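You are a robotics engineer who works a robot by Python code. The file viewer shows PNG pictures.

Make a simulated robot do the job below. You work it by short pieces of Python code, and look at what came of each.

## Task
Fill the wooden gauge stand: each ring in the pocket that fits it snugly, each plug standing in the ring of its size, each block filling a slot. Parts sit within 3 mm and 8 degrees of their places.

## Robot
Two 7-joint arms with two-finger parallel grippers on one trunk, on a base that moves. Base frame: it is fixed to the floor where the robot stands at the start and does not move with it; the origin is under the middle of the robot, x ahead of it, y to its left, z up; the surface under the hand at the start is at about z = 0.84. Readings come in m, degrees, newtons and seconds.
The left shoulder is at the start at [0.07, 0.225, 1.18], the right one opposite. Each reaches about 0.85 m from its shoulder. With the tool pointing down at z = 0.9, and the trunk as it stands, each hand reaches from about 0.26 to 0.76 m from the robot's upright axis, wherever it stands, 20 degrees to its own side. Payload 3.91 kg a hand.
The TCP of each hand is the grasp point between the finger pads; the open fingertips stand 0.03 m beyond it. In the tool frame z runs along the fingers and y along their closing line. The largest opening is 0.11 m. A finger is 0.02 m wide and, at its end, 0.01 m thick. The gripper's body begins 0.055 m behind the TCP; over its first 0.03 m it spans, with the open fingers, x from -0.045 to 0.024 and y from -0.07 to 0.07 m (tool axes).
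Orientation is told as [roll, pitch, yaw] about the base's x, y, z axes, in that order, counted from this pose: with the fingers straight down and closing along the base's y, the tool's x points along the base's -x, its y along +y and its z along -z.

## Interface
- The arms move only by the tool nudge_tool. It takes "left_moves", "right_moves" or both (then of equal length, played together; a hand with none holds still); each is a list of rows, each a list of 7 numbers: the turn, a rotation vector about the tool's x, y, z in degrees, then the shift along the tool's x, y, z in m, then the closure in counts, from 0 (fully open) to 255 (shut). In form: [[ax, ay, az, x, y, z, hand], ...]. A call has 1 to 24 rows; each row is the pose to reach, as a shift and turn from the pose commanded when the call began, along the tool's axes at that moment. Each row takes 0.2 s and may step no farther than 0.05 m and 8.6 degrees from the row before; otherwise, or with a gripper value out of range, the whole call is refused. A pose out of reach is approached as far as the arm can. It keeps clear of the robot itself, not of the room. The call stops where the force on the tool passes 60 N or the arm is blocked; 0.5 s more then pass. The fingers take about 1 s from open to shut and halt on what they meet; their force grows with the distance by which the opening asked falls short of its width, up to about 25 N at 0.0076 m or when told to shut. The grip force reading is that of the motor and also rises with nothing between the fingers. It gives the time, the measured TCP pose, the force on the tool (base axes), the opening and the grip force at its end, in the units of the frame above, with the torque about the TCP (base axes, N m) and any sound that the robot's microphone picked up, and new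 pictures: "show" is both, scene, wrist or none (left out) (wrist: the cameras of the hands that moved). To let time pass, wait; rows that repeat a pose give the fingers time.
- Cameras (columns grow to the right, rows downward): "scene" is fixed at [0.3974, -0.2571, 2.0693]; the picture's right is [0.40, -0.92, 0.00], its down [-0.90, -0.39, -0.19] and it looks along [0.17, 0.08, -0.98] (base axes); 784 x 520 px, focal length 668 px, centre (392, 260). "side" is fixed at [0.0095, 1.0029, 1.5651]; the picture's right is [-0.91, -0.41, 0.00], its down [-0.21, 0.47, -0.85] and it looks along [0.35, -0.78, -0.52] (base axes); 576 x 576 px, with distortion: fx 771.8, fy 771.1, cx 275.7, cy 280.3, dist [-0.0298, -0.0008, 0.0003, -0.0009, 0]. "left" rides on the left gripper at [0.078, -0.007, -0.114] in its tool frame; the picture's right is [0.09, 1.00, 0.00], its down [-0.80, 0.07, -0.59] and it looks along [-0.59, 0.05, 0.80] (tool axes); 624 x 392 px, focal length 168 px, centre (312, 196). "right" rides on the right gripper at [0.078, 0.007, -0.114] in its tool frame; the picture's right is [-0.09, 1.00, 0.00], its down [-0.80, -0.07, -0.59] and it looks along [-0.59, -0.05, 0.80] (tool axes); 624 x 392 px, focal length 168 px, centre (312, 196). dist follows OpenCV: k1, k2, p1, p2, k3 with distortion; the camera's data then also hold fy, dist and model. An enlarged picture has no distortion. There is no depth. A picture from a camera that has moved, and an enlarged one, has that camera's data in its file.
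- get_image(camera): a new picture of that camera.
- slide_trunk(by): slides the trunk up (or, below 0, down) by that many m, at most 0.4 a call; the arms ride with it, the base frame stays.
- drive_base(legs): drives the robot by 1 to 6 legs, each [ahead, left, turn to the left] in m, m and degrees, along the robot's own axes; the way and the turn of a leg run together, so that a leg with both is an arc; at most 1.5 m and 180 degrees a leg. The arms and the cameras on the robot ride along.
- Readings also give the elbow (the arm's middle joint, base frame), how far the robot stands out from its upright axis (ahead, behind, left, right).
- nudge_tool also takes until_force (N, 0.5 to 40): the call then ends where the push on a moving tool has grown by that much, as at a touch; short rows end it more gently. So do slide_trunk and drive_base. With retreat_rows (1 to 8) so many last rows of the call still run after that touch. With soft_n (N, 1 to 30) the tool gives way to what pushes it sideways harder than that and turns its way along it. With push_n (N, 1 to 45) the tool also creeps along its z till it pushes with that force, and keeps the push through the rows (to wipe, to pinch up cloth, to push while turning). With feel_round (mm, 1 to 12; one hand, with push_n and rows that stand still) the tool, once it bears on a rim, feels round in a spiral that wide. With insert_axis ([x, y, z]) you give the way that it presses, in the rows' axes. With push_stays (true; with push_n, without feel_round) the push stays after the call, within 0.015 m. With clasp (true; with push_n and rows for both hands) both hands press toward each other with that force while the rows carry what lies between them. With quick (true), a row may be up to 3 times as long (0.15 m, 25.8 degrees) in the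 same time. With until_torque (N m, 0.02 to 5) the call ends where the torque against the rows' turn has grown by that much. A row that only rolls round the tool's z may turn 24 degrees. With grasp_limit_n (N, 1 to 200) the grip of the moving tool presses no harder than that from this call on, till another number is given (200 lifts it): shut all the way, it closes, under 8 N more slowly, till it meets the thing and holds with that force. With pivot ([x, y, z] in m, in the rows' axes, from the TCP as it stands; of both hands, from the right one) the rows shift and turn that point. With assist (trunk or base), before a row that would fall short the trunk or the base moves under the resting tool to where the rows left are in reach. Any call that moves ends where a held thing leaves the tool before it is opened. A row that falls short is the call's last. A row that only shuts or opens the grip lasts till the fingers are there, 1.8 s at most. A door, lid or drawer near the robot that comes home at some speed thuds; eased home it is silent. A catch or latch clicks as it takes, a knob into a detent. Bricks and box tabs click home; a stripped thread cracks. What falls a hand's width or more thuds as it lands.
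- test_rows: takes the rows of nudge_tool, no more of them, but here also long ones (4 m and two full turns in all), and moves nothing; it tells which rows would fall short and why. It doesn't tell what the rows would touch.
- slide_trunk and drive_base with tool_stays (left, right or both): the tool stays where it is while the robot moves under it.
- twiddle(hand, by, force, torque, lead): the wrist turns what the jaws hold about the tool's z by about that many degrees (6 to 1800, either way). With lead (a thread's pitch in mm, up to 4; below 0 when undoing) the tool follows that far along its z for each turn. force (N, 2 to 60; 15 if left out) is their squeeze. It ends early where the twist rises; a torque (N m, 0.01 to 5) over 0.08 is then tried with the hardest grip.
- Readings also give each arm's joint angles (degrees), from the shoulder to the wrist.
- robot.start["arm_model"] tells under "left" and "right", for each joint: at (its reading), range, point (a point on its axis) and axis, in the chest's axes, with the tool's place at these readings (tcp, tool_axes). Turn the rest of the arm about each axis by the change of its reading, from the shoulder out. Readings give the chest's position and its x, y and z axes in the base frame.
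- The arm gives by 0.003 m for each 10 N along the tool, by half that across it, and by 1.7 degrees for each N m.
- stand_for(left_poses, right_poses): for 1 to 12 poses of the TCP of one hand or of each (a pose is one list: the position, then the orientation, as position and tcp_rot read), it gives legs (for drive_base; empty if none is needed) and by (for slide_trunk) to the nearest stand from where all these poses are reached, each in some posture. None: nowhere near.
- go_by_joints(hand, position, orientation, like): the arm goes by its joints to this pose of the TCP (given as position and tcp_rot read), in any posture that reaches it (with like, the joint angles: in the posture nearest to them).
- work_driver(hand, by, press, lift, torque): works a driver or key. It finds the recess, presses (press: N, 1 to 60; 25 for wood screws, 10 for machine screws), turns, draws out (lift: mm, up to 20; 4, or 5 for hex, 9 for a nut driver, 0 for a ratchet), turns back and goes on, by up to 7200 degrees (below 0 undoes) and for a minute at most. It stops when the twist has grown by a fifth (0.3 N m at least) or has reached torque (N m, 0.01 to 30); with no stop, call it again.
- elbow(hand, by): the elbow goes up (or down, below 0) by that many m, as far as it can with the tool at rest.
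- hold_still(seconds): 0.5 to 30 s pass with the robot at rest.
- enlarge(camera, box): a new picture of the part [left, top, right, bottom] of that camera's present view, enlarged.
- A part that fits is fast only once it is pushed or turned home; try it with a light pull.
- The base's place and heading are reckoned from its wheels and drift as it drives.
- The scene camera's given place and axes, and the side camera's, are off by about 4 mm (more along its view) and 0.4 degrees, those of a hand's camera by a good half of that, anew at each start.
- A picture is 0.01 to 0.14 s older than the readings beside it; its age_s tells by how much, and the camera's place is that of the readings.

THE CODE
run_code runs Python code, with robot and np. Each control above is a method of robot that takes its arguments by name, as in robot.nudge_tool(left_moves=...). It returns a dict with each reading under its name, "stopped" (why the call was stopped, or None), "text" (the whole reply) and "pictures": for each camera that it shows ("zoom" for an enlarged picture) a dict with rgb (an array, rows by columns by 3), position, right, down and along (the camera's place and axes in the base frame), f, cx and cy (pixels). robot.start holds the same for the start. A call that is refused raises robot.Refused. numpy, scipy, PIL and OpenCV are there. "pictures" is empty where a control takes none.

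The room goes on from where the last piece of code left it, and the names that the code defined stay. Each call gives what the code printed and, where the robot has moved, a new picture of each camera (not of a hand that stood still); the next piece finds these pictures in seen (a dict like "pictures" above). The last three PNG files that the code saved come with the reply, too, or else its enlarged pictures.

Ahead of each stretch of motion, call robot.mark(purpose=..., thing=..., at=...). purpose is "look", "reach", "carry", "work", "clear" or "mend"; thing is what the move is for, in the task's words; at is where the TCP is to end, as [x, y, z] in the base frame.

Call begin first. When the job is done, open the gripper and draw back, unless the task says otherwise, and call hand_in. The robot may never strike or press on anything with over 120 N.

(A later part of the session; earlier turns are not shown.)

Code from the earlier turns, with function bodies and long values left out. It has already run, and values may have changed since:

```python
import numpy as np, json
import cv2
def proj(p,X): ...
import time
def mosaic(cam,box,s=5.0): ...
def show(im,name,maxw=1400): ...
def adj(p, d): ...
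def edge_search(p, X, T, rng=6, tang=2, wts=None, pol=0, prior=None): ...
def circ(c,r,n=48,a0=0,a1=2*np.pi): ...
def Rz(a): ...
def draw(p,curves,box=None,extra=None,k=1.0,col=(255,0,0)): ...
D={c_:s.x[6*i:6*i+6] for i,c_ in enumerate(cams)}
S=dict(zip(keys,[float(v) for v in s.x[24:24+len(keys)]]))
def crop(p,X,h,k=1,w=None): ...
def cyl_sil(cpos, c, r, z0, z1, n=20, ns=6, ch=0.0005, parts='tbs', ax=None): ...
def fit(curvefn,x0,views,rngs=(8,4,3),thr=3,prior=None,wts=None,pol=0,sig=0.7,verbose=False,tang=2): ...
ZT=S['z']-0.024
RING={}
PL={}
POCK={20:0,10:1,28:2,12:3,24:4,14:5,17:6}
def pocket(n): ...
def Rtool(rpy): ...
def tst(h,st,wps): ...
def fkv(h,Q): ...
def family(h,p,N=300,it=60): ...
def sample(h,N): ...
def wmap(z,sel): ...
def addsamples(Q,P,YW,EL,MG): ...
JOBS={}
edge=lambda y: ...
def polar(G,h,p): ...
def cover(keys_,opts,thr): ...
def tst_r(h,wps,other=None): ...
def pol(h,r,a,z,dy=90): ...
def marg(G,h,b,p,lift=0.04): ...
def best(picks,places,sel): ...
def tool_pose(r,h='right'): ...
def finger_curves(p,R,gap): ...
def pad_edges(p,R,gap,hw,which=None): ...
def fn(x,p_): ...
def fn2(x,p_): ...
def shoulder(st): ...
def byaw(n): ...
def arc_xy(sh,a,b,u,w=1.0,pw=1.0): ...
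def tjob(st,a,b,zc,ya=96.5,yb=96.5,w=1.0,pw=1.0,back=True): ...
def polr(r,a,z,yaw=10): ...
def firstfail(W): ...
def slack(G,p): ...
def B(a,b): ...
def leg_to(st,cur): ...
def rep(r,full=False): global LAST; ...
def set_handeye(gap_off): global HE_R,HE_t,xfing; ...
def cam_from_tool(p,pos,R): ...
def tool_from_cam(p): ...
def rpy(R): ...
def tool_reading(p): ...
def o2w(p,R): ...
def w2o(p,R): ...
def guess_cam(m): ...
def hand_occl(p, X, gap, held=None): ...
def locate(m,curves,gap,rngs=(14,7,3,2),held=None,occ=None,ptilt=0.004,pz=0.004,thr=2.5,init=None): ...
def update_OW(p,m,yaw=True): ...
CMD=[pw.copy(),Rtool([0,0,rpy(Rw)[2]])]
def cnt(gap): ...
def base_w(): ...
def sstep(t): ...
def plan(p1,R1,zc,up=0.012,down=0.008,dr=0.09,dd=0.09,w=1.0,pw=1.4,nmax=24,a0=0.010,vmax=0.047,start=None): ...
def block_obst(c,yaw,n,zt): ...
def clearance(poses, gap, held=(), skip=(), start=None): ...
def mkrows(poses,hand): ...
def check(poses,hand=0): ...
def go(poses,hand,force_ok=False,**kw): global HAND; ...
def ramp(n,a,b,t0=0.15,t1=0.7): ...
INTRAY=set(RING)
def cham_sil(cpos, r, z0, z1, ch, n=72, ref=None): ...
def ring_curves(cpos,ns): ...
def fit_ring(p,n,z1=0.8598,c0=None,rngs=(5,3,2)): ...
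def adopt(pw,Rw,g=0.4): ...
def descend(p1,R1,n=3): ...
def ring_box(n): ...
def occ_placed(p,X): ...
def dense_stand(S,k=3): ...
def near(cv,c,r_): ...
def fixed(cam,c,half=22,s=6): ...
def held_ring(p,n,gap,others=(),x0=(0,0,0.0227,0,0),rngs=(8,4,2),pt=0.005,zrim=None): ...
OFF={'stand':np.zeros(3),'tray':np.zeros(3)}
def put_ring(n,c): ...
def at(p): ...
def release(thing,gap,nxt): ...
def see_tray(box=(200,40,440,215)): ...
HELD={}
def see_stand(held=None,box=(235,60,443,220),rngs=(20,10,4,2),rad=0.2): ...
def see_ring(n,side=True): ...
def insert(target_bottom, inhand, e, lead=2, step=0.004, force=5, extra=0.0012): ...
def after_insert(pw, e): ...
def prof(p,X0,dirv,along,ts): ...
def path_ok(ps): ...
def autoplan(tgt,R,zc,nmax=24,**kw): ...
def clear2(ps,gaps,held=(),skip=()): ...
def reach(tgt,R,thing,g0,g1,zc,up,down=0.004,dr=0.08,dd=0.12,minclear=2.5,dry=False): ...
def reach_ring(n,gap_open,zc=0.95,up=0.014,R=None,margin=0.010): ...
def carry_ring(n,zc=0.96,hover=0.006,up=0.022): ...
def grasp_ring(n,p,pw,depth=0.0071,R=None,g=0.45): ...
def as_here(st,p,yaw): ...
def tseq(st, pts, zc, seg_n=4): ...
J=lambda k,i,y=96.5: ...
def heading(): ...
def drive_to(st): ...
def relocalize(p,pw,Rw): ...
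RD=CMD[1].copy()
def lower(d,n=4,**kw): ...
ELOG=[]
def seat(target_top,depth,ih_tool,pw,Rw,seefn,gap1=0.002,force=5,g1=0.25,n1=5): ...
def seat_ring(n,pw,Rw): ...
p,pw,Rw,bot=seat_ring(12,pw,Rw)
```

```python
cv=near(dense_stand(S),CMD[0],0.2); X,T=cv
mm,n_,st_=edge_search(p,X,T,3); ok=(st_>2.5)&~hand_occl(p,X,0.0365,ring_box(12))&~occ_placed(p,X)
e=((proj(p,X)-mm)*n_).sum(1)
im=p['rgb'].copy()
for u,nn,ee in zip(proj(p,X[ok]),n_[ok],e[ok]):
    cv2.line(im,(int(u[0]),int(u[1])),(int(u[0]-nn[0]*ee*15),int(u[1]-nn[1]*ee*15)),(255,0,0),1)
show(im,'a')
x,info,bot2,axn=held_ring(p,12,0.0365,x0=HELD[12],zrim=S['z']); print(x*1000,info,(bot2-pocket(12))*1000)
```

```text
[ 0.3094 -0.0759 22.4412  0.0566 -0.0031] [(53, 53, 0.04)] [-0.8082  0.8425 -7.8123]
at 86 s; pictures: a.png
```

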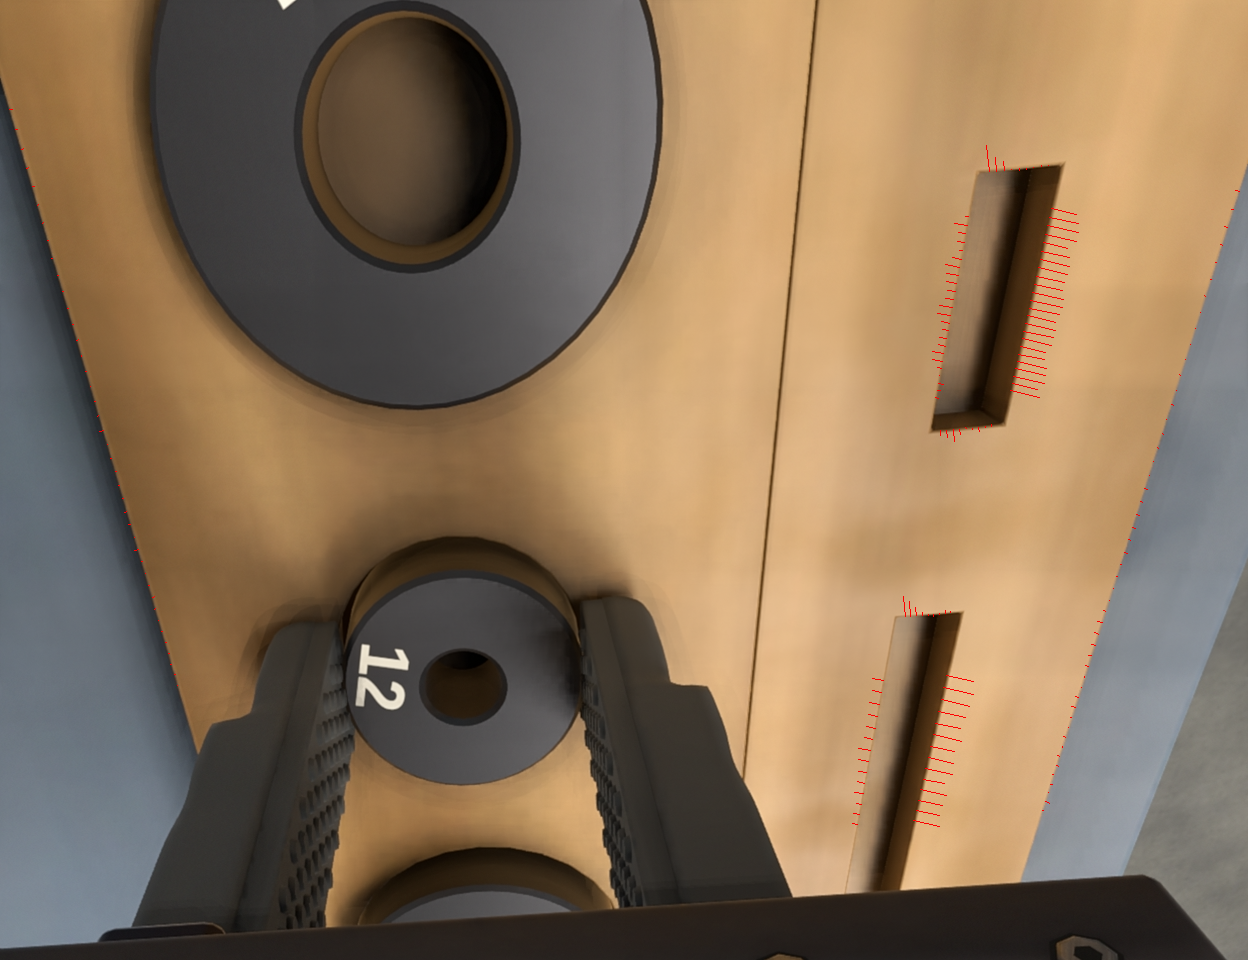

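```python
def seat(target_top,depth,ih_tool,pw,Rw,seefn,gap1=0.002,force=5,g1=0.15,n1=5,g2=0.5):
    e0=pw-CMD[0]; ep=g1*e0+(1-g1)*OFF['stand']; ep[2]=min(e0[2],ep[2])
    end=np.array(target_top)+[0,0,gap1]-Rw@ih_tool-ep
    lower(end-CMD[0],n1)
    p,pw,Rw=seefn(); e1=pw-CMD[0]; bot=pw+Rw@ih_tool; print('at rim off',((bot-target_top)*1000).round(2))
    e=e1.copy(); e[:2]=g2*e1[:2]+(1-g2)*ep[:2]
    assert np.linalg.norm((bot-target_top)[:2])<0.002 and bot[2]-target_top[2]>0
    r=insert(np.array(target_top)-[0,0,depth],Rw@ih_tool,e,force=force)
    p,pw,Rw=seefn(); bot=pw+Rw@ih_tool; print('seated off',((bot-target_top)*1000).round(2))
    ELOG.append((OFF['stand'].copy(),e0,e1,pw-CMD[0]))
    if r['stopped']: CMD[0][2]=pw[2]-e[2]
    e[:2]=0.4*e[:2]+0.6*(pw-CMD[0])[:2]; OFF['stand']=e.copy()
    return p,pw,Rw,bot
OFF['stand']=np.array([0.0002,-0.0001,0.0001]); OFF['tray']=np.array([-0.0033,-0.0012,-0.0027])
r=reach_ring(10,0.049,up=0.016,margin=0.009)
p,pw,Rw=see_tray((240,90,440,215))
show(draw(p,[ring_curves(p['position'],INTRAY)],[0,0,1000,625]),'a')
```

```text
w 0.9 1 rows 22 a 0.01 L 0.834
[('r12', 4.6), ('r10', 12.5), ('r20', 12.5), ('p14', 22.0)]
23 rows 6.0 s t 91.6 stop: None pos [0.5658, -0.5289, 0.9] [-0.1, -0.2, 95.8] F [0.1, -0.2, 0.5] T [0.0, 0.0, 0.02] gap 0.0397 0.1 q [48.0, 135.7, -137.1, 78.3, -12.0, 40.1, 29.2] chest [-0.0281, -0.1593, 1.2221] {"right joints allow a turn about the tool's z of": [180.0, -220.0]}
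fit (154, 138, 0.26) W [ 0.5671 -0.5215  0.8988] [-0.25 -0.15 96.66] W-cmd [-0.85  0.62 -3.67] W-reading [1.2  0.31 0.95]
at 92 s; pictures: scene, right, side, a.png
```

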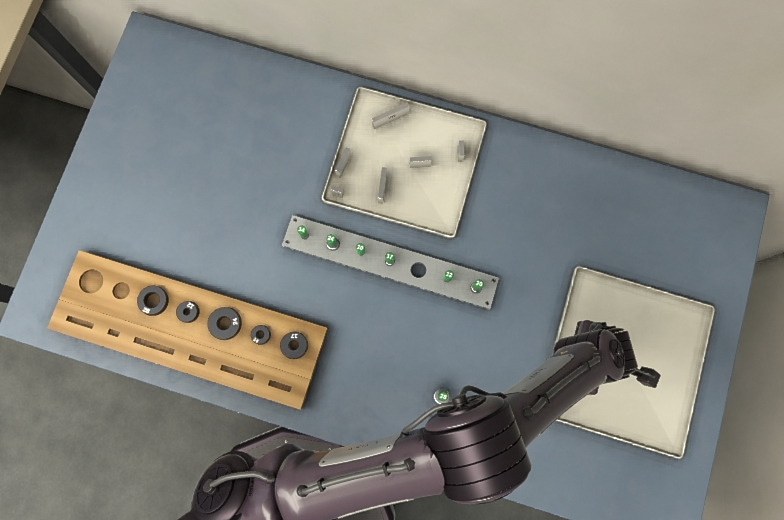

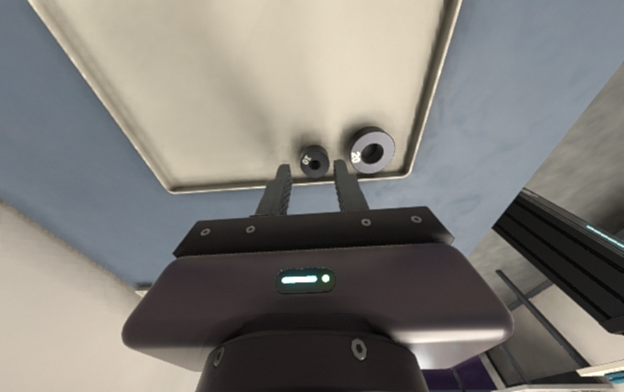

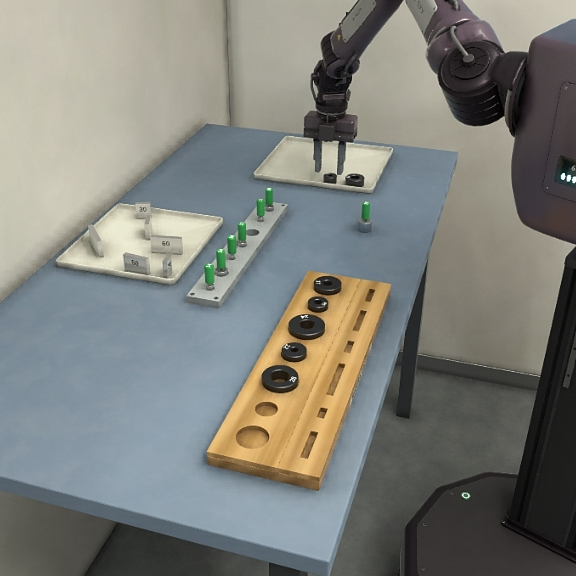

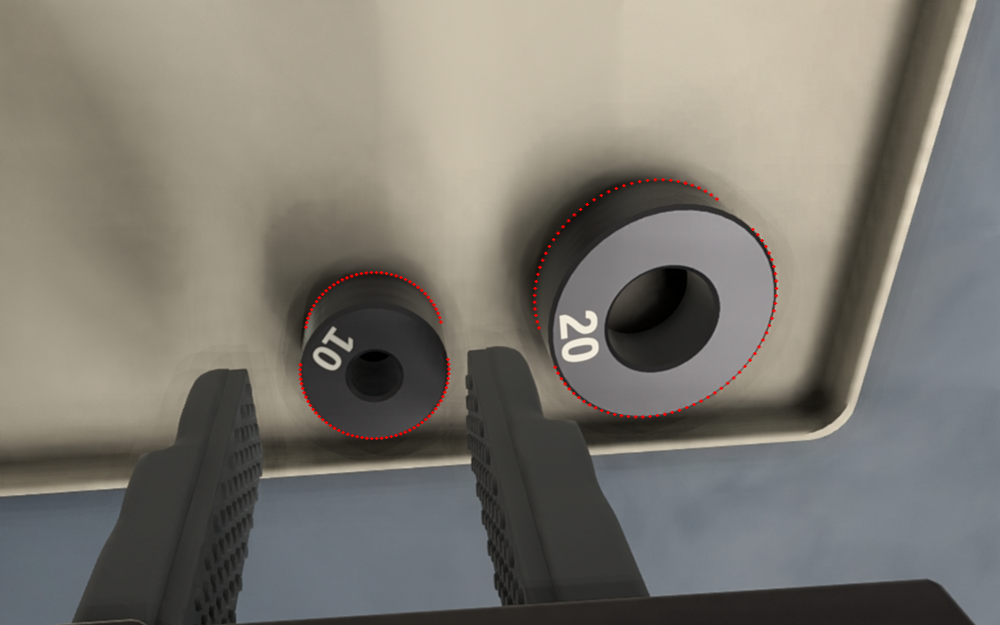

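```python
OFF['tray']=np.array([-0.0015,0.0,-0.003])
grasp_ring(10,p,pw,depth=0.0072,g=0.6)
r=carry_ring(10)
p,pw,Rw,bot=see_ring(10,side=True)
```

```text
ring [ 0.5647 -0.5233 -0.    ] [(109, 100, 0.13)] [('r10', 2.9), ('r20', 4.7), ('p20', 175.4)]
4 rows 1.7 s t 93.3 stop: None pos [0.5641, -0.531, 0.8844] [0.0, -0.1, 95.8] F [-0.4, 0.1, 0.1] T [0.03, -0.02, 0.01] gap 0.0288 25.2 q [51.0, 134.4, -139.6, 76.9, -11.7, 39.0, 28.9] chest [-0.028, -0.1594, 1.2221] {"right joints allow a turn about the tool's z of": [180.0, -210.0]}
in hand [-1.05 -0.06 22.45] [-0.02 -0.04] [(97, 88, 0.17)]
w 0.75 1 rows 24 a 0.0129 L 0.977
[('r20', 9.5), ('r28', 16.4), ('p14', 21.5)]
24 rows 5.3 s t 98.6 stop: None pos [0.3694, 0.2601, 0.9087] [0.2, -0.3, 95.7] F [0.2, -0.6, -1.3] T [0.02, -0.02, 0.02] gap 0.0287 25.5 q [-58.1, 144.1, 31.4, 97.2, -48.5, 20.5, 124.8] chest [-0.0287, -0.1555, 1.2221] {"right joints allow a turn about the tool's z of": [50.0, -290.0]}
fit (263, 208, 0.21) [0.13 0.1  0.04] W [0.3583 0.2638 0.9073] [ 0.21 -0.32 96.69] W-cmd [-0.05 -0.63 -0.87] W-reading [-1.05  0.71  0.35]
in hand [-0.7  -0.05 21.99] [-0.08 -0.08] [(100, 100, 0.17), (64, 57, 0.18)] off [-0.41 -0.64  5.49]
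at 99 s; pictures: scene, right, side, a.png
```

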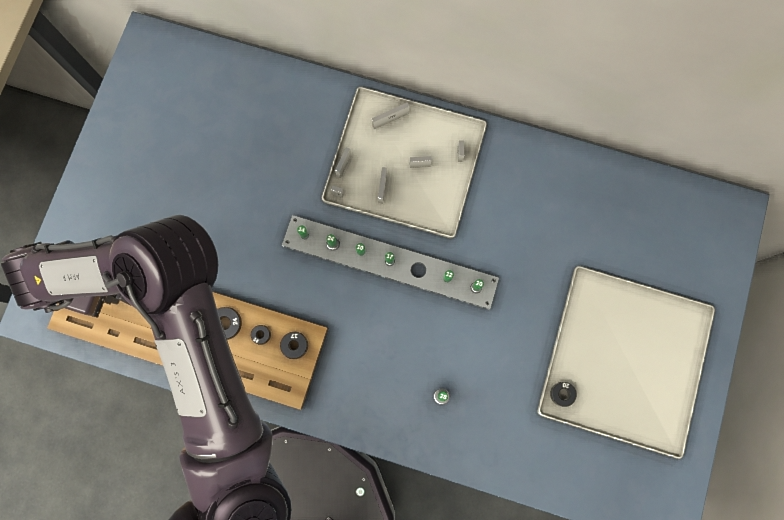

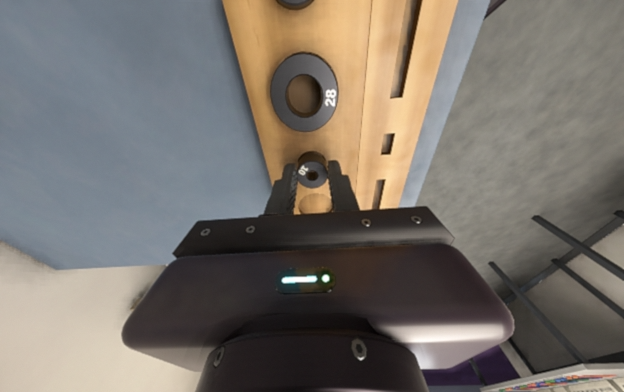

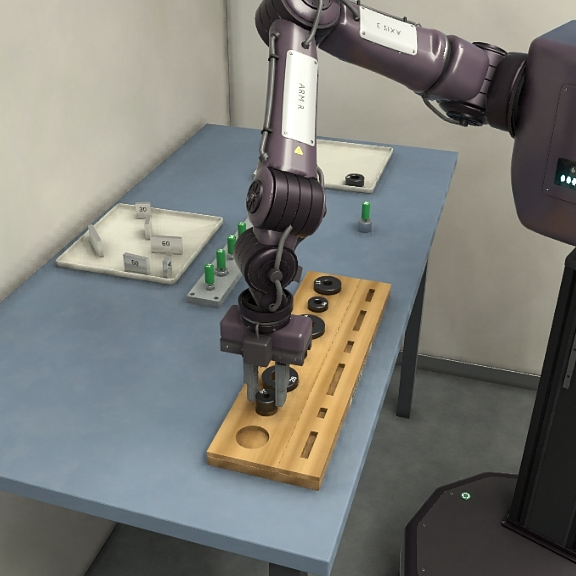

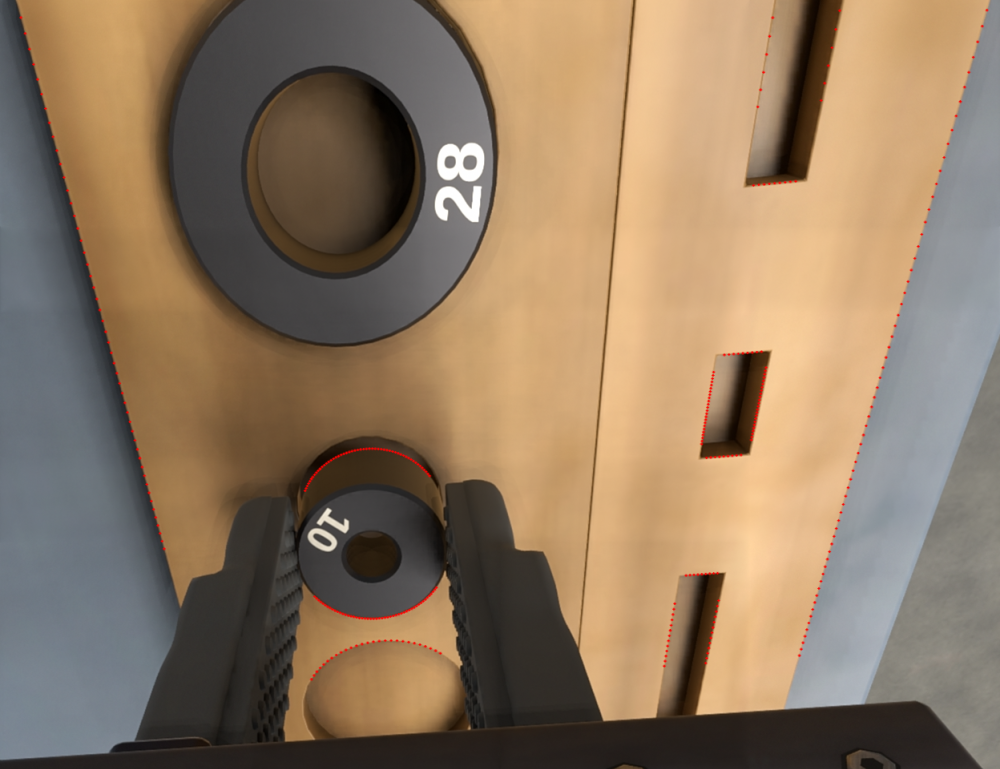

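```python
OFF['stand']=np.array([-0.0001,-0.0001,-0.0002])
p,pw,Rw,bot=seat_ring(10,pw,Rw)
```

```text
5 rows 1.4 s t 100.0 stop: None pos [0.3702, 0.2587, 0.906] [0.1, -0.3, 95.8] F [0.8, -0.1, -0.8] T [0.01, 0.0, 0.0] gap 0.0287 25.0 q [-58.3, 144.1, 31.4, 97.3, -48.4, 20.2, 124.9] chest [-0.0287, -0.1554, 1.2221] {"right joints allow a turn about the tool's z of": [50.0, -290.0]}
fit (260, 206, 0.19) [0.13 0.1  0.04] W [0.3582 0.2633 0.9055] [ 0.2  -0.37 96.69] W-cmd [-0.57 -1.37  0.88] W-reading [-0.13  0.82  0.86]
at rim off [-0.47 -1.16  3.75]
5 rows 1.3 s t 101.3 stop: None pos [0.3689, 0.2598, 0.8961] [0.0, -0.3, 95.8] F [0.4, 0.2, 1.5] T [-0.05, 0.0, 0.0] gap 0.0287 25.5 q [-60.2, 144.5, 31.3, 96.3, -47.3, 19.5, 125.0] chest [-0.029, -0.1558, 1.2221] {"right joints allow a turn about the tool's z of": [50.0, -290.0]}
fit (215, 166, 0.25) [0.12 0.1  0.05] W [0.3579 0.264  0.894 ] [ 0.04 -0.29 96.67] W-cmd [-1.09 -1.16  2.31] W-reading [-0.07  0.94  0.14]
seated off [-0.65 -0.42 -7.77]
at 101 s; pictures: scene, right, side, a.png
```

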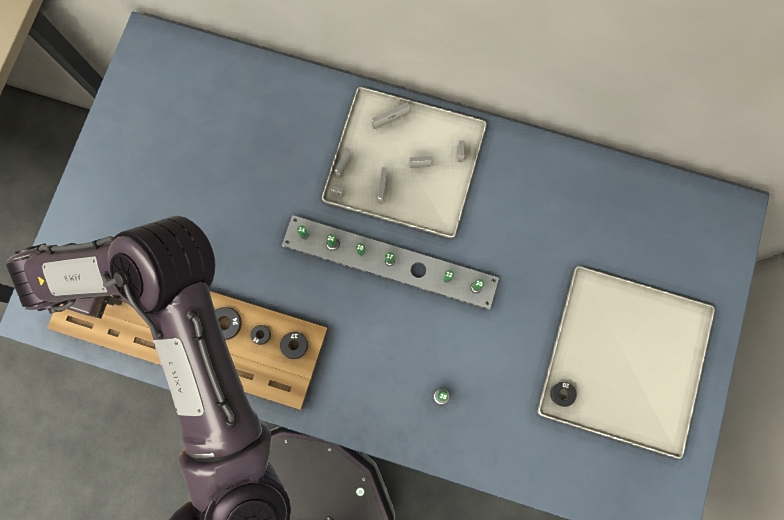

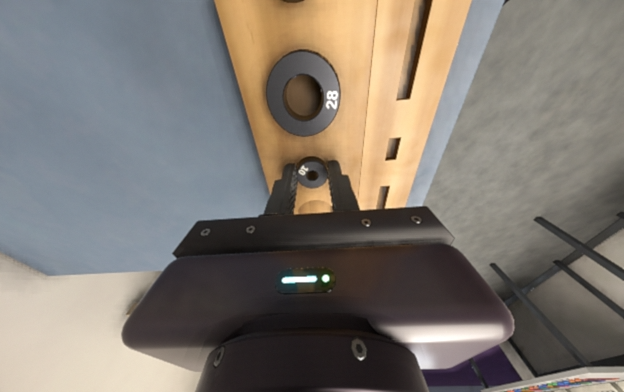

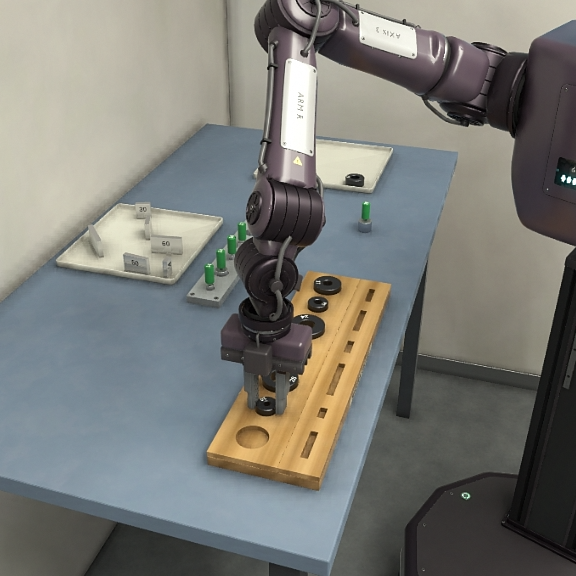

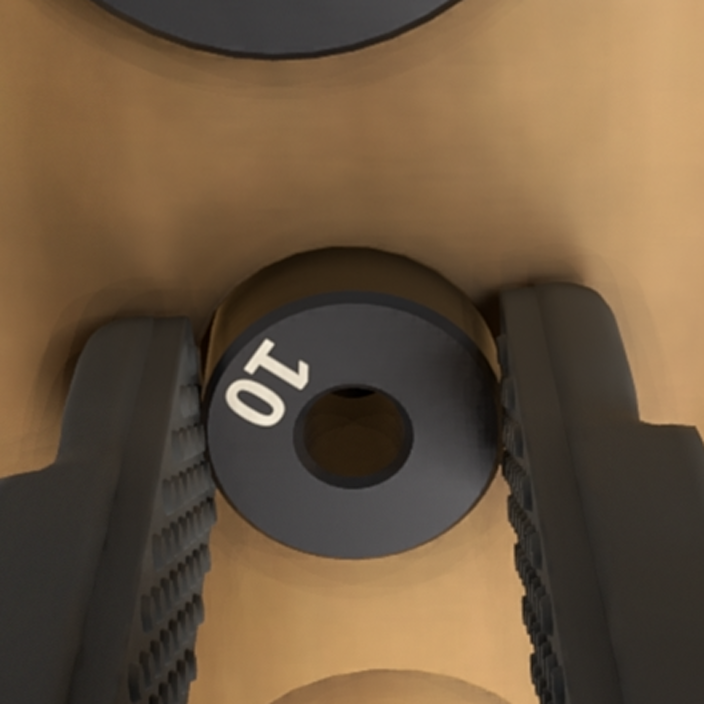

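```python
OFF['tray']=np.array([-0.0013,-0.0005,-0.0028])
r=reach_ring(20,0.041,up=0.016,margin=0.010)
p,pw,Rw=see_tray((250,110,375,215))
show(draw(p,[ring_curves(p['position'],INTRAY)],[0,0,625,525]),'a')
```

```text
w 0.9 1 rows 23 a 0.0216 L 1.011
[('r10', 3.8), ('r20', 12.6), ('p14', 22.0), ('p24', 22.0)]
24 rows 5.7 s t 107.0 stop: None pos [0.5097, -0.5439, 0.9005] [0.1, -0.2, 95.5] F [0.2, 0.1, 0.3] T [0.01, -0.03, -0.02] gap 0.0517 0.1 q [47.0, 141.0, -141.7, 85.2, -8.3, 37.1, 26.3] chest [-0.0278, -0.1597, 1.2218] {"right joints allow a turn about the tool's z of": [150.0, -200.0]}
fit (84, 73, 0.14) W [ 0.5104 -0.5386  0.8984] [ 0.12 -0.18 96.4 ] W-cmd [-0.81 -2.5  -4.21] W-reading [ 1.25  0.54 -0.02]
at 107 s; pictures: scene, right, side, a.png
```

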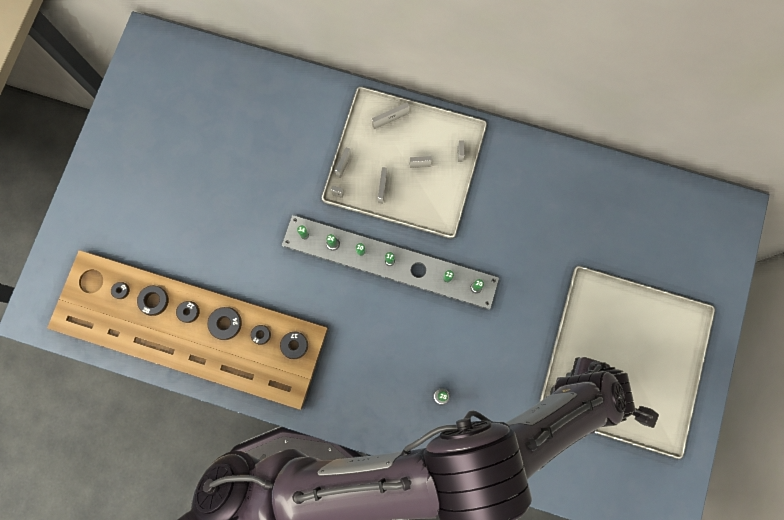

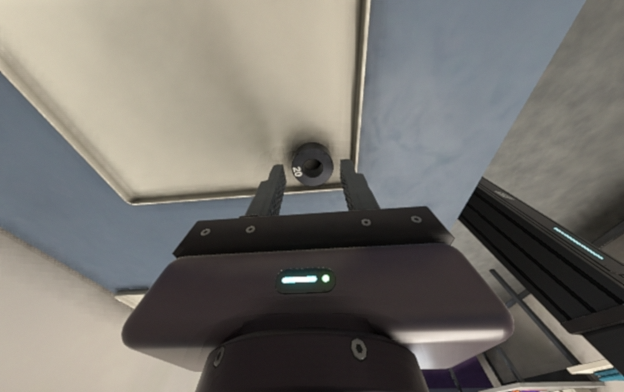

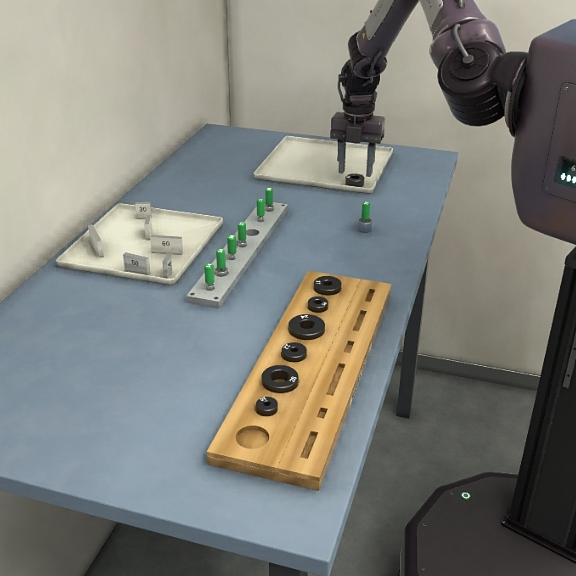

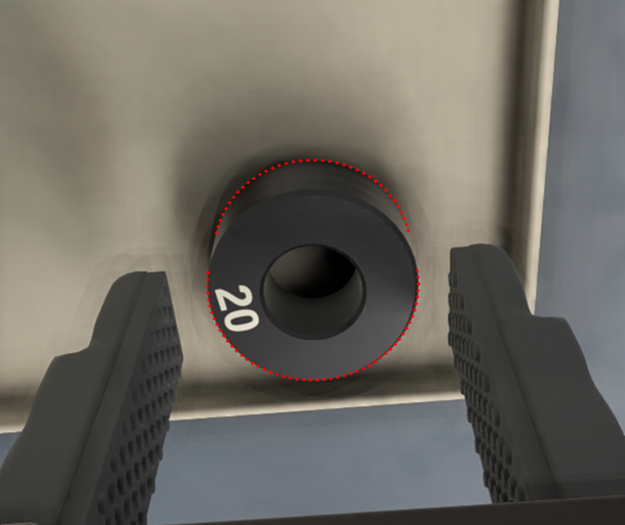

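```python
OFF['tray']=np.array([-0.0013,-0.0005,-0.0036])
grasp_ring(20,p,pw,depth=0.0066,g=0.5)
for st in[(-0.14,-0.03,67.5),(-0.13,-0.08,75),(-0.14,-0.12,80),(-0.12,-0.14,85),(-0.15,-0.1,75),(-0.14,-0.16,85)]:
    G1=np.array([[*st,0.04]]); print(st,{k+'ab'[i]:np.round([polar(G1,'right',JOBS[k][i])[j][0]*(100,1)[j] for j in(0,1)]).astype(int).tolist() for k,i in[('r20',1),('p20',0),('p28',0),('p14',0),('p17',1),('p14',1),('p24',1),('p10',1)]})
    print('    ',tseq(st,[J('r20',1),J('p20',0),J('p20',1),J('p28',0)],0.985,4),tseq(st,[J('p28',1),J('p28',0),J('p28',1),J('p17',1)],0.975,4),tseq(st,[J('p17',0),J('p17',1),J('p14',0),J('p14',1)],0.985,4))
```

```text
ring [ 0.5099 -0.5366  0.    ] [(110, 98, 0.15)] [('r20', 2.4), ('p28', 179.6), ('p20', 200.4)]
4 rows 2.2 s t 109.2 stop: None pos [0.509, -0.5427, 0.8866] [0.1, -0.2, 95.5] F [0.2, 0.5, 0.9] T [0.01, 0.03, 0.01] gap 0.0419 25.0 q [49.1, 140.0, -142.9, 84.6, -8.4, 35.7, 26.4] chest [-0.0279, -0.1599, 1.2217] {"right joints allow a turn about the tool's z of": [160.0, -200.0]}
in hand [ 0.14 -0.06 24.34] [0.13 0.  ] [(110, 102, 0.18)]
(-0.14, -0.03, 67.5) {'r20b': [46, 12], 'p20a': [59, 94], 'p28a': [43, 109], 'p14a': [50, 61], 'p17b': [30, 70], 'p14b': [30, 58], 'p24b': [31, 45], 'p10b': [41, 17]}
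     ok ok ok
(-0.13, -0.08, 75) {'r20b': [47, 17], 'p20a': [58, 101], 'p28a': [41, 115], 'p14a': [49, 66], 'p17b': [29, 73], 'p14b': [29, 61], 'p24b': [31, 48], 'p10b': [42, 22]}
     ok ok ok
(-0.14, -0.12, 80) {'r20b': [49, 22], 'p20a': [58, 103], 'p28a': [41, 117], 'p14a': [50, 69], 'p17b': [30, 75], 'p14b': [31, 63], 'p24b': [33, 51], 'p10b': [45, 27]}
     ok ok ok
(-0.12, -0.14, 85) {'r20b': [48, 25], 'p20a': [56, 109], 'p28a': [40, 124], 'p14a': [49, 73], 'p17b': [29, 80], 'p14b': [29, 67], 'p24b': [31, 55], 'p10b': [44, 30]}
     ok ('>p28a >p28a p28a >p28b >p28b', 'row 9: joint 2, 5; short by 0.05 m and 0.0 degrees') ok
(-0.15, -0.1, 75) {'r20b': [49, 18], 'p20a': [59, 98], 'p28a': [42, 111], 'p14a': [51, 64], 'p17b': [31, 70], 'p14b': [32, 58], 'p24b': [34, 47], 'p10b': [45, 22]}
     ok ok ok
(-0.14, -0.16, 85) {'r20b': [51, 26], 'p20a': [57, 106], 'p28a': [40, 120], 'p14a': [51, 72], 'p17b': [31, 76], 'p14b': [32, 65], 'p24b': [34, 54], 'p10b': [46, 30]}
     ok ok ok
at 109 s; pictures: scene, right, side, a.png
```

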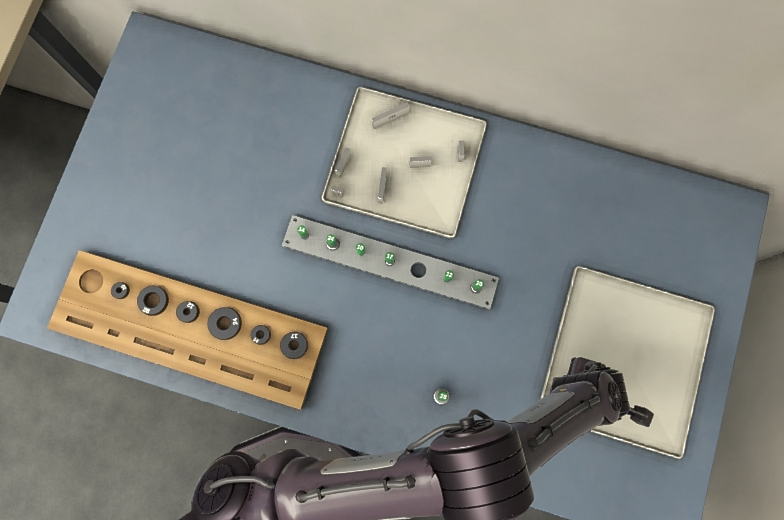

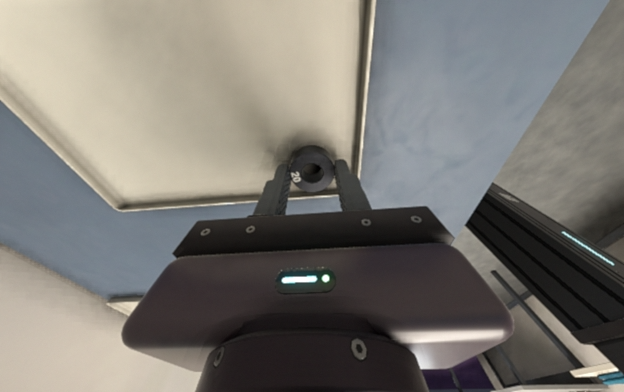

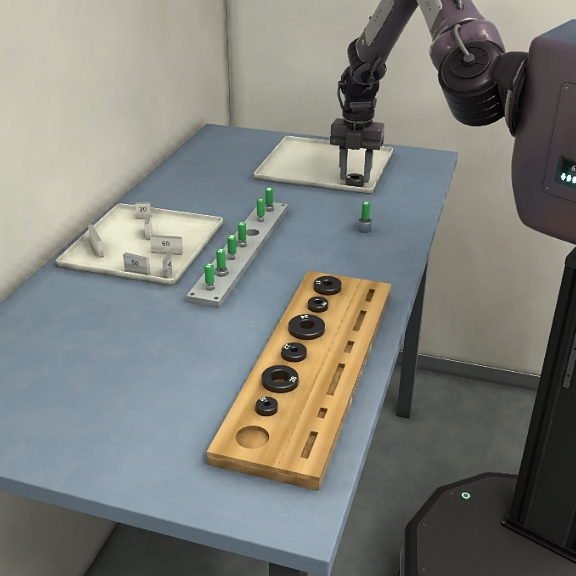

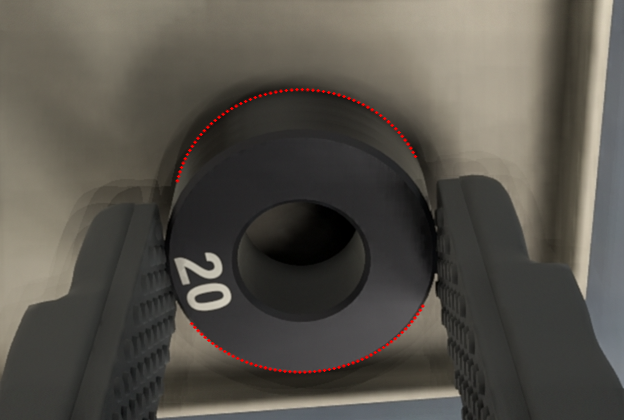

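```python
ST3=(-0.15,-0.082,74)
q,yq=as_here(ST3,np.r_[pocket(20)[:2],0.935],96.5)
Rq=Rz(np.radians(yq-rpy(RD)[2]))@RD
ps=autoplan(q,Rq,0.962,up=0.022,down=0.0,dr=0.07,dd=0.12,a0=0.0075); cl=clearance(ps,0.043,[(0,0,0.0215,0.0425)]); print(q,yq,cl); assert cl[0][1]>12
robot.mark(purpose='carry',thing='ring 20',at=at(pocket(20)+[0,0,0.034]))
r=go(ps,255)
assert r['right_finger_gap']>0.04
r=drive_to(ST3)
time.sleep(3)
p,pw,Rw=see_stand(ring_box(20),rngs=(60,30,15,7,3,2))
x,info,bot,axn=held_ring(p,20,0.0419,x0=HELD[20]); HELD[20]=x; print(x*1000,info,(bot-pocket(20))*1000)
show(draw(p,[see_stand.cv,held_ring.curve],[0,0,1248,960]),'a',1000)
```

```text
w 0.9 1 rows 24 a 0.011 L 0.96
[0.4547 0.257  0.935 ] 98.13115907771333 [('p14', 21.5), ('p12', 21.5), ('p20', 21.5)]
24 rows 5.3 s t 114.5 stop: None pos [0.4676, 0.2508, 0.9367] [0.3, -0.5, 96.9] F [-0.1, -1.0, -2.1] T [0.0, 0.02, 0.0] gap 0.0419 24.9 q [-52.2, 139.3, 22.1, 89.3, -48.4, 28.2, 110.3] chest [-0.0279, -0.155, 1.2214] {"right joints allow a turn about the tool's z of": [70.0, -290.0]}
leg [ 0.048  0.132 -1.631]
t 116.4 stop: None pos [0.3653, 0.3188, 0.9366] [-0.1, -0.3, 95.9] F [0.1, 0.2, -1.4] T [0.01, 0.02, 0.01] gap 0.0419 24.9 q [-52.0, 139.6, 22.1, 89.5, -48.6, 28.0, 110.1] chest [-0.1409, -0.0734, 1.221] {}
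base [-0.1506 -0.0819 74.0312]
fit (261, 239, 0.19) [0.16 0.13 0.04] W [0.3517 0.3232 0.9353] [-0.05 -0.13 96.63] W-cmd [ 1.12 -1.17  0.32] W-reading [-2.13  1.01  0.52]
[ 0.1573 -0.0947 24.3778 -2.9061  1.4629] [(116, 110, 0.08)] [-0.0426 -0.3981 31.1578]
at 116 s; pictures: scene, right, left, side, a.png
```

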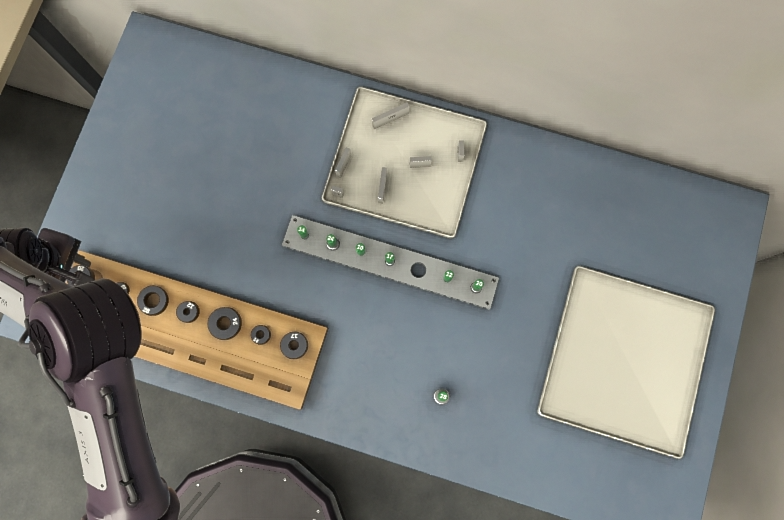

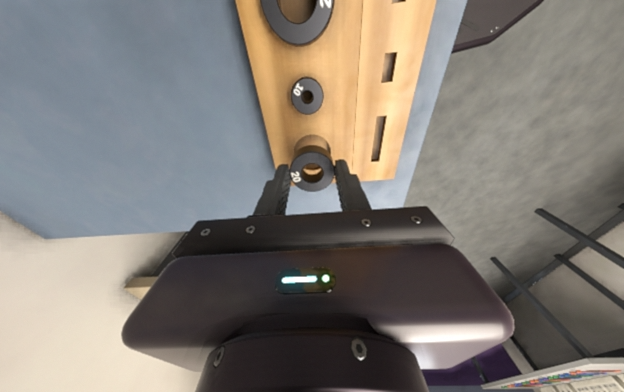

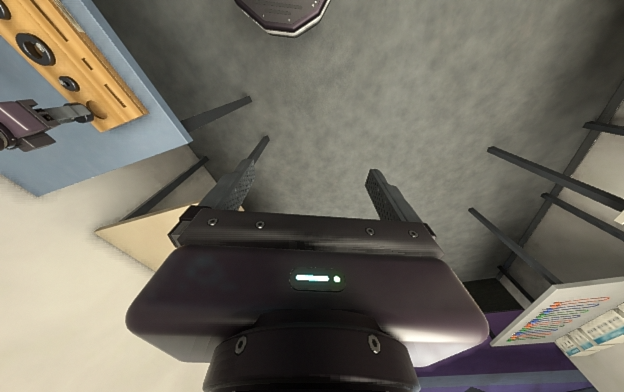

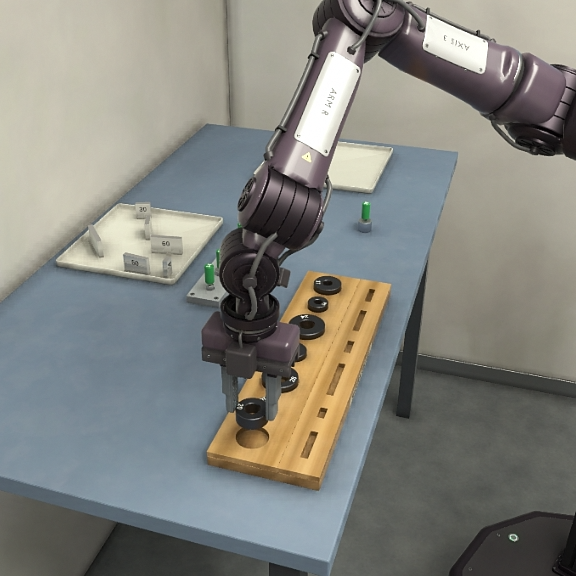

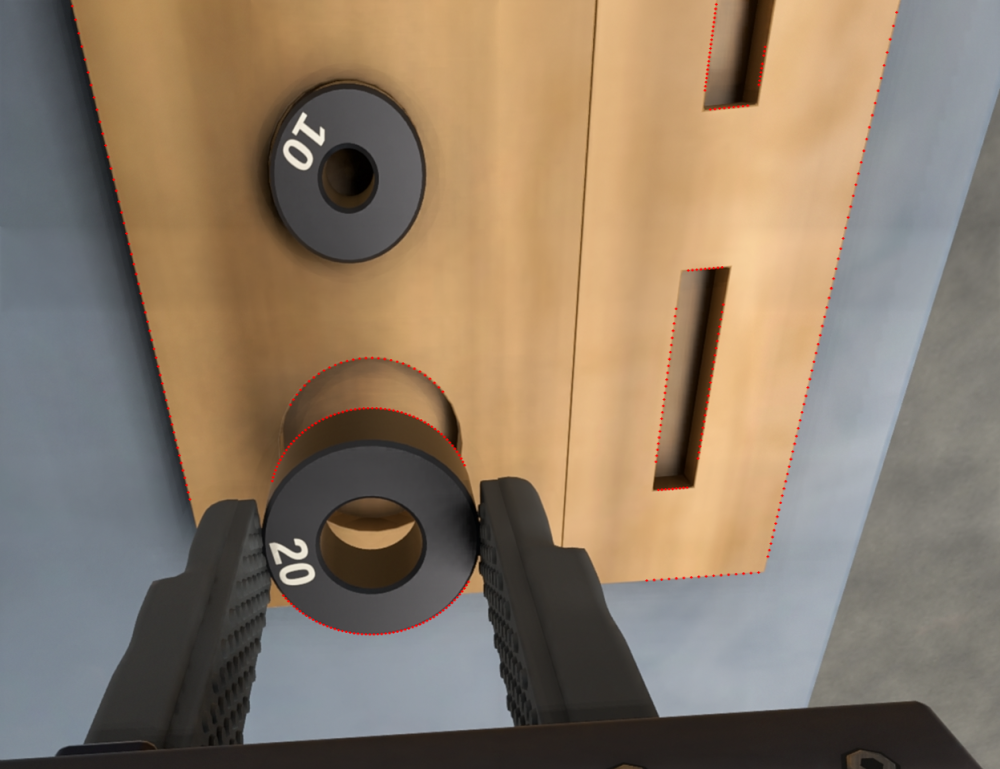

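```python
relocalize(p,pw,Rw)
CMD[1]=Rtool([0.06,-0.2,0.5*(rpy(CMD[1])[2]+rpy(Rw)[2])]); RD=Rtool([0,0,96.5])
def seat_ring(n,pw,Rw,**kw):
    p,pw,Rw,bot=seat(pocket(n),0.008,HELD[n][:3]+[0,0,0.018],pw,Rw,lambda:see_stand(ring_box(n),rngs=(12,6,3,2)),**kw)
    show(crop(p,bot,220,1.6)['rgb'],'a')
    if bot[2]-S['z']<-0.007: put_ring(n,bot)
    else: raise RuntimeError('not seated')
    return p,pw,Rw,bot
p,pw,Rw,bot=seat_ring(20,pw,Rw,n1=7)
```

```text
drift 0.76 [-0.0104  0.0011 -0.0029] cmd yaw [ 0.02  0.01 96.51] base [-0.1533 -0.0803 73.9561]
7 rows 1.9 s t 118.3 stop: None pos [0.3665, 0.3202, 0.9091] [0.0, -0.3, 95.9] F [0.3, 0.5, -1.8] T [0.01, -0.01, 0.01] gap 0.0419 25.0 q [-56.7, 139.8, 22.6, 87.8, -45.8, 26.1, 110.7] chest [-0.1396, -0.0745, 1.2215] {"right joints allow a turn about the tool's z of": [70.0, -290.0]}
fit (241, 217, 0.16) [0.1  0.09 0.03] W [0.3527 0.3233 0.9055] [-0.03 -0.26 96.62] W-cmd [ 1.03 -0.27 -0.64] W-reading [ 1.47 -0.01  0.44]
at rim off [ 1.01 -0.18  1.36]
5 rows 1.4 s t 119.7 stop: None pos [0.3647, 0.3196, 0.8977] [0.2, -0.4, 95.7] F [0.5, 0.3, 0.0] T [0.03, 0.01, -0.02] gap 0.0419 25.1 q [-58.3, 140.0, 23.0, 87.3, -44.9, 25.4, 111.0] chest [-0.1398, -0.0745, 1.2215] {"right joints allow a turn about the tool's z of": [70.0, -290.0]}
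fit (217, 191, 0.17) [0.09 0.09 0.03] W [0.3516 0.3238 0.8962] [-0.07 -0.28 96.59] W-cmd [0.43 0.19 0.6 ] W-reading [0.19 0.12 0.54]
seated off [-0.07  0.35 -7.96]
at 120 s; pictures: scene, right, side, a.png
```

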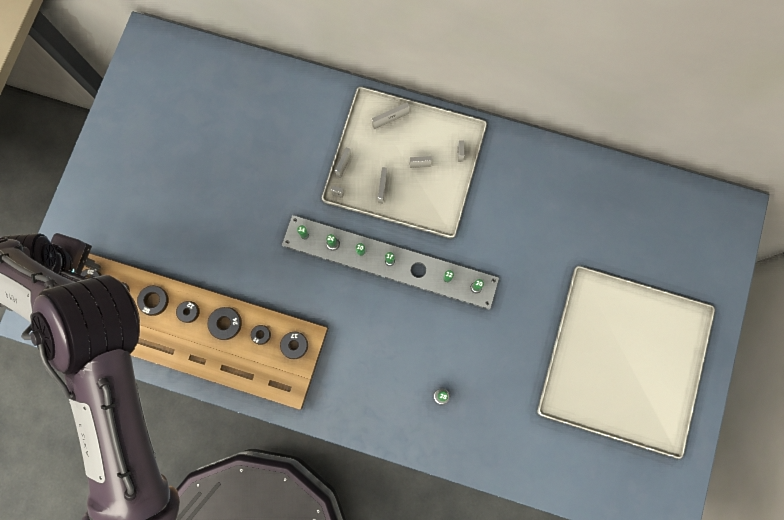

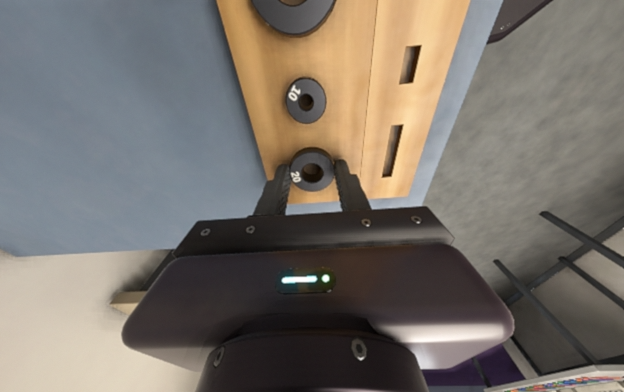

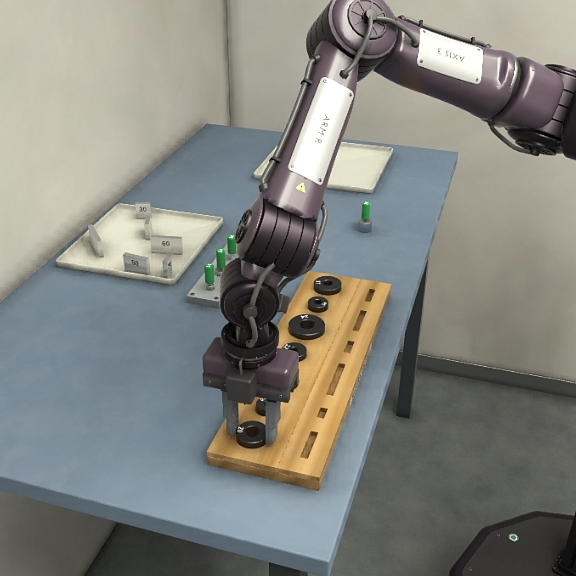

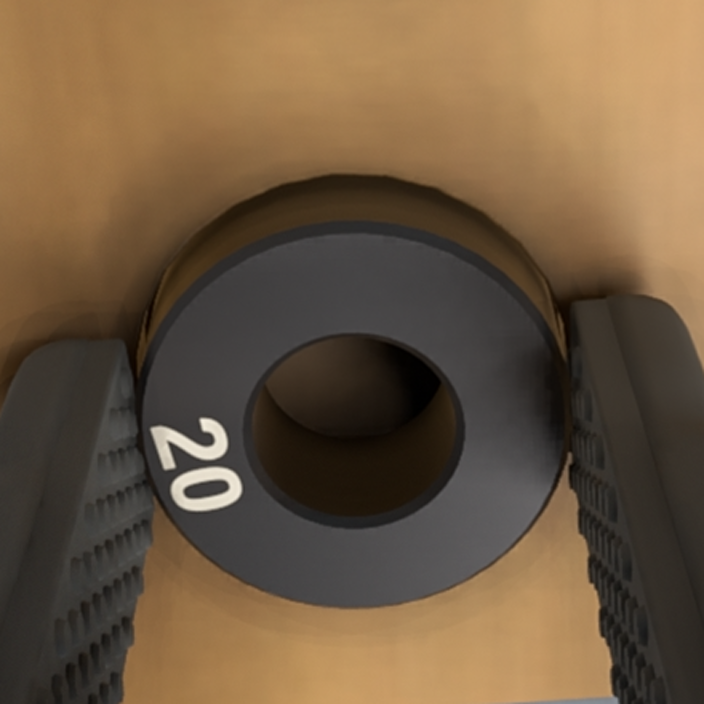

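```python
ms=fixed('side',[*PL[28]['c'],0.868],26); c=np.r_[PL[28]['c'],0]
x,info=fit(lambda x,p_:cyl_sil(p_['position'],x[:2],x[2],ZT,ZT+0.02,10,14,0.0005,'s'),[c[0],c[1],0.014],[ms],(4,2),prior=lambda x:(x[:2]-c[:2])/0.0002); print('plug28 gauge r',x*1000,info)
show(draw(ms,[circ(c+[0,0,z],r_,24) for z,r_ in[(ZT,0.014),(ZT+0.020,0.014),(ZT+0.026,0.008),(ZT+0.060,0.008)]],[0,0,312,312],k=3.4),'a')
# bore of ring 10 in the present hand picture
c10=RING[10]['placed']
for r0 in(0.005,0.0058):
    x,info=fit(lambda x,p_:circ((x[0],x[1],0.8718-(0.0008 if r0<0.0055 else 0)),x[2],40),[*c10,r0],[p],(2,1.5),thr=1); print('ring10',x*1000,c10*1000,info)
q=crop(p,[*c10,0.872],80,5); show(draw(q,[circ((*x[:2],0.8718),0.005,20)],[0,0,800,800]),'b')
msc=adj(mosaic('scene',[105,270,320,370],6),D['scene'])
for n in POCK:
    if n==20: continue
    c0=RING[n]['placed']
    def fn(x,p_):
        X,T=cham_sil(p_['position']-np.r_[c0,0],RING[n]['d']/2,0.8618,0.8718,0.0008,90); k=X[:,2]>0.866
        X2,T2=circ((0,0,0.8718),n/2000+0.0008,30); return np.r_[X[k],X2]+[x[0],x[1],0],np.r_[T[k],T2]
    x,info=fit(fn,c0,[msc],(3,2)); print(n,((x-pocket(n)[:2])*1000).round(2),((c0-pocket(n)[:2])*1000).round(2),info)
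show(msc['rgb'],'c')
```

```text
plug28 gauge r [ 419.9447 -340.253    13.5579] [(24, 24, 0.2)]
ring10 [357.766  264.9787   5.0092] [357.8079 264.927 ] [(40, 39, 0.1)]
ring10 [357.7648 264.9637   5.8839] [357.8079 264.927 ] [(40, 40, 0.03)]
10 [-1.26  3.57] [-0.65 -0.42] [(12, 7, 0.83)]
28 [0.36 0.67] [0.32 0.77] [(70, 68, 0.1)]
12 [-0.87  0.82] [-0.8   0.79] [(74, 73, 0.1)]
24 [-0.49  0.43] [-0.4   0.39] [(76, 73, 0.11)]
14 [-0.2  -0.17] [0.05 0.19] [(75, 72, 0.1)]
17 [-0.32 -0.04] [ 0.4  -0.71] [(75, 71, 0.09)]
at 120 s; pictures: a.png, b.png, c.png
```

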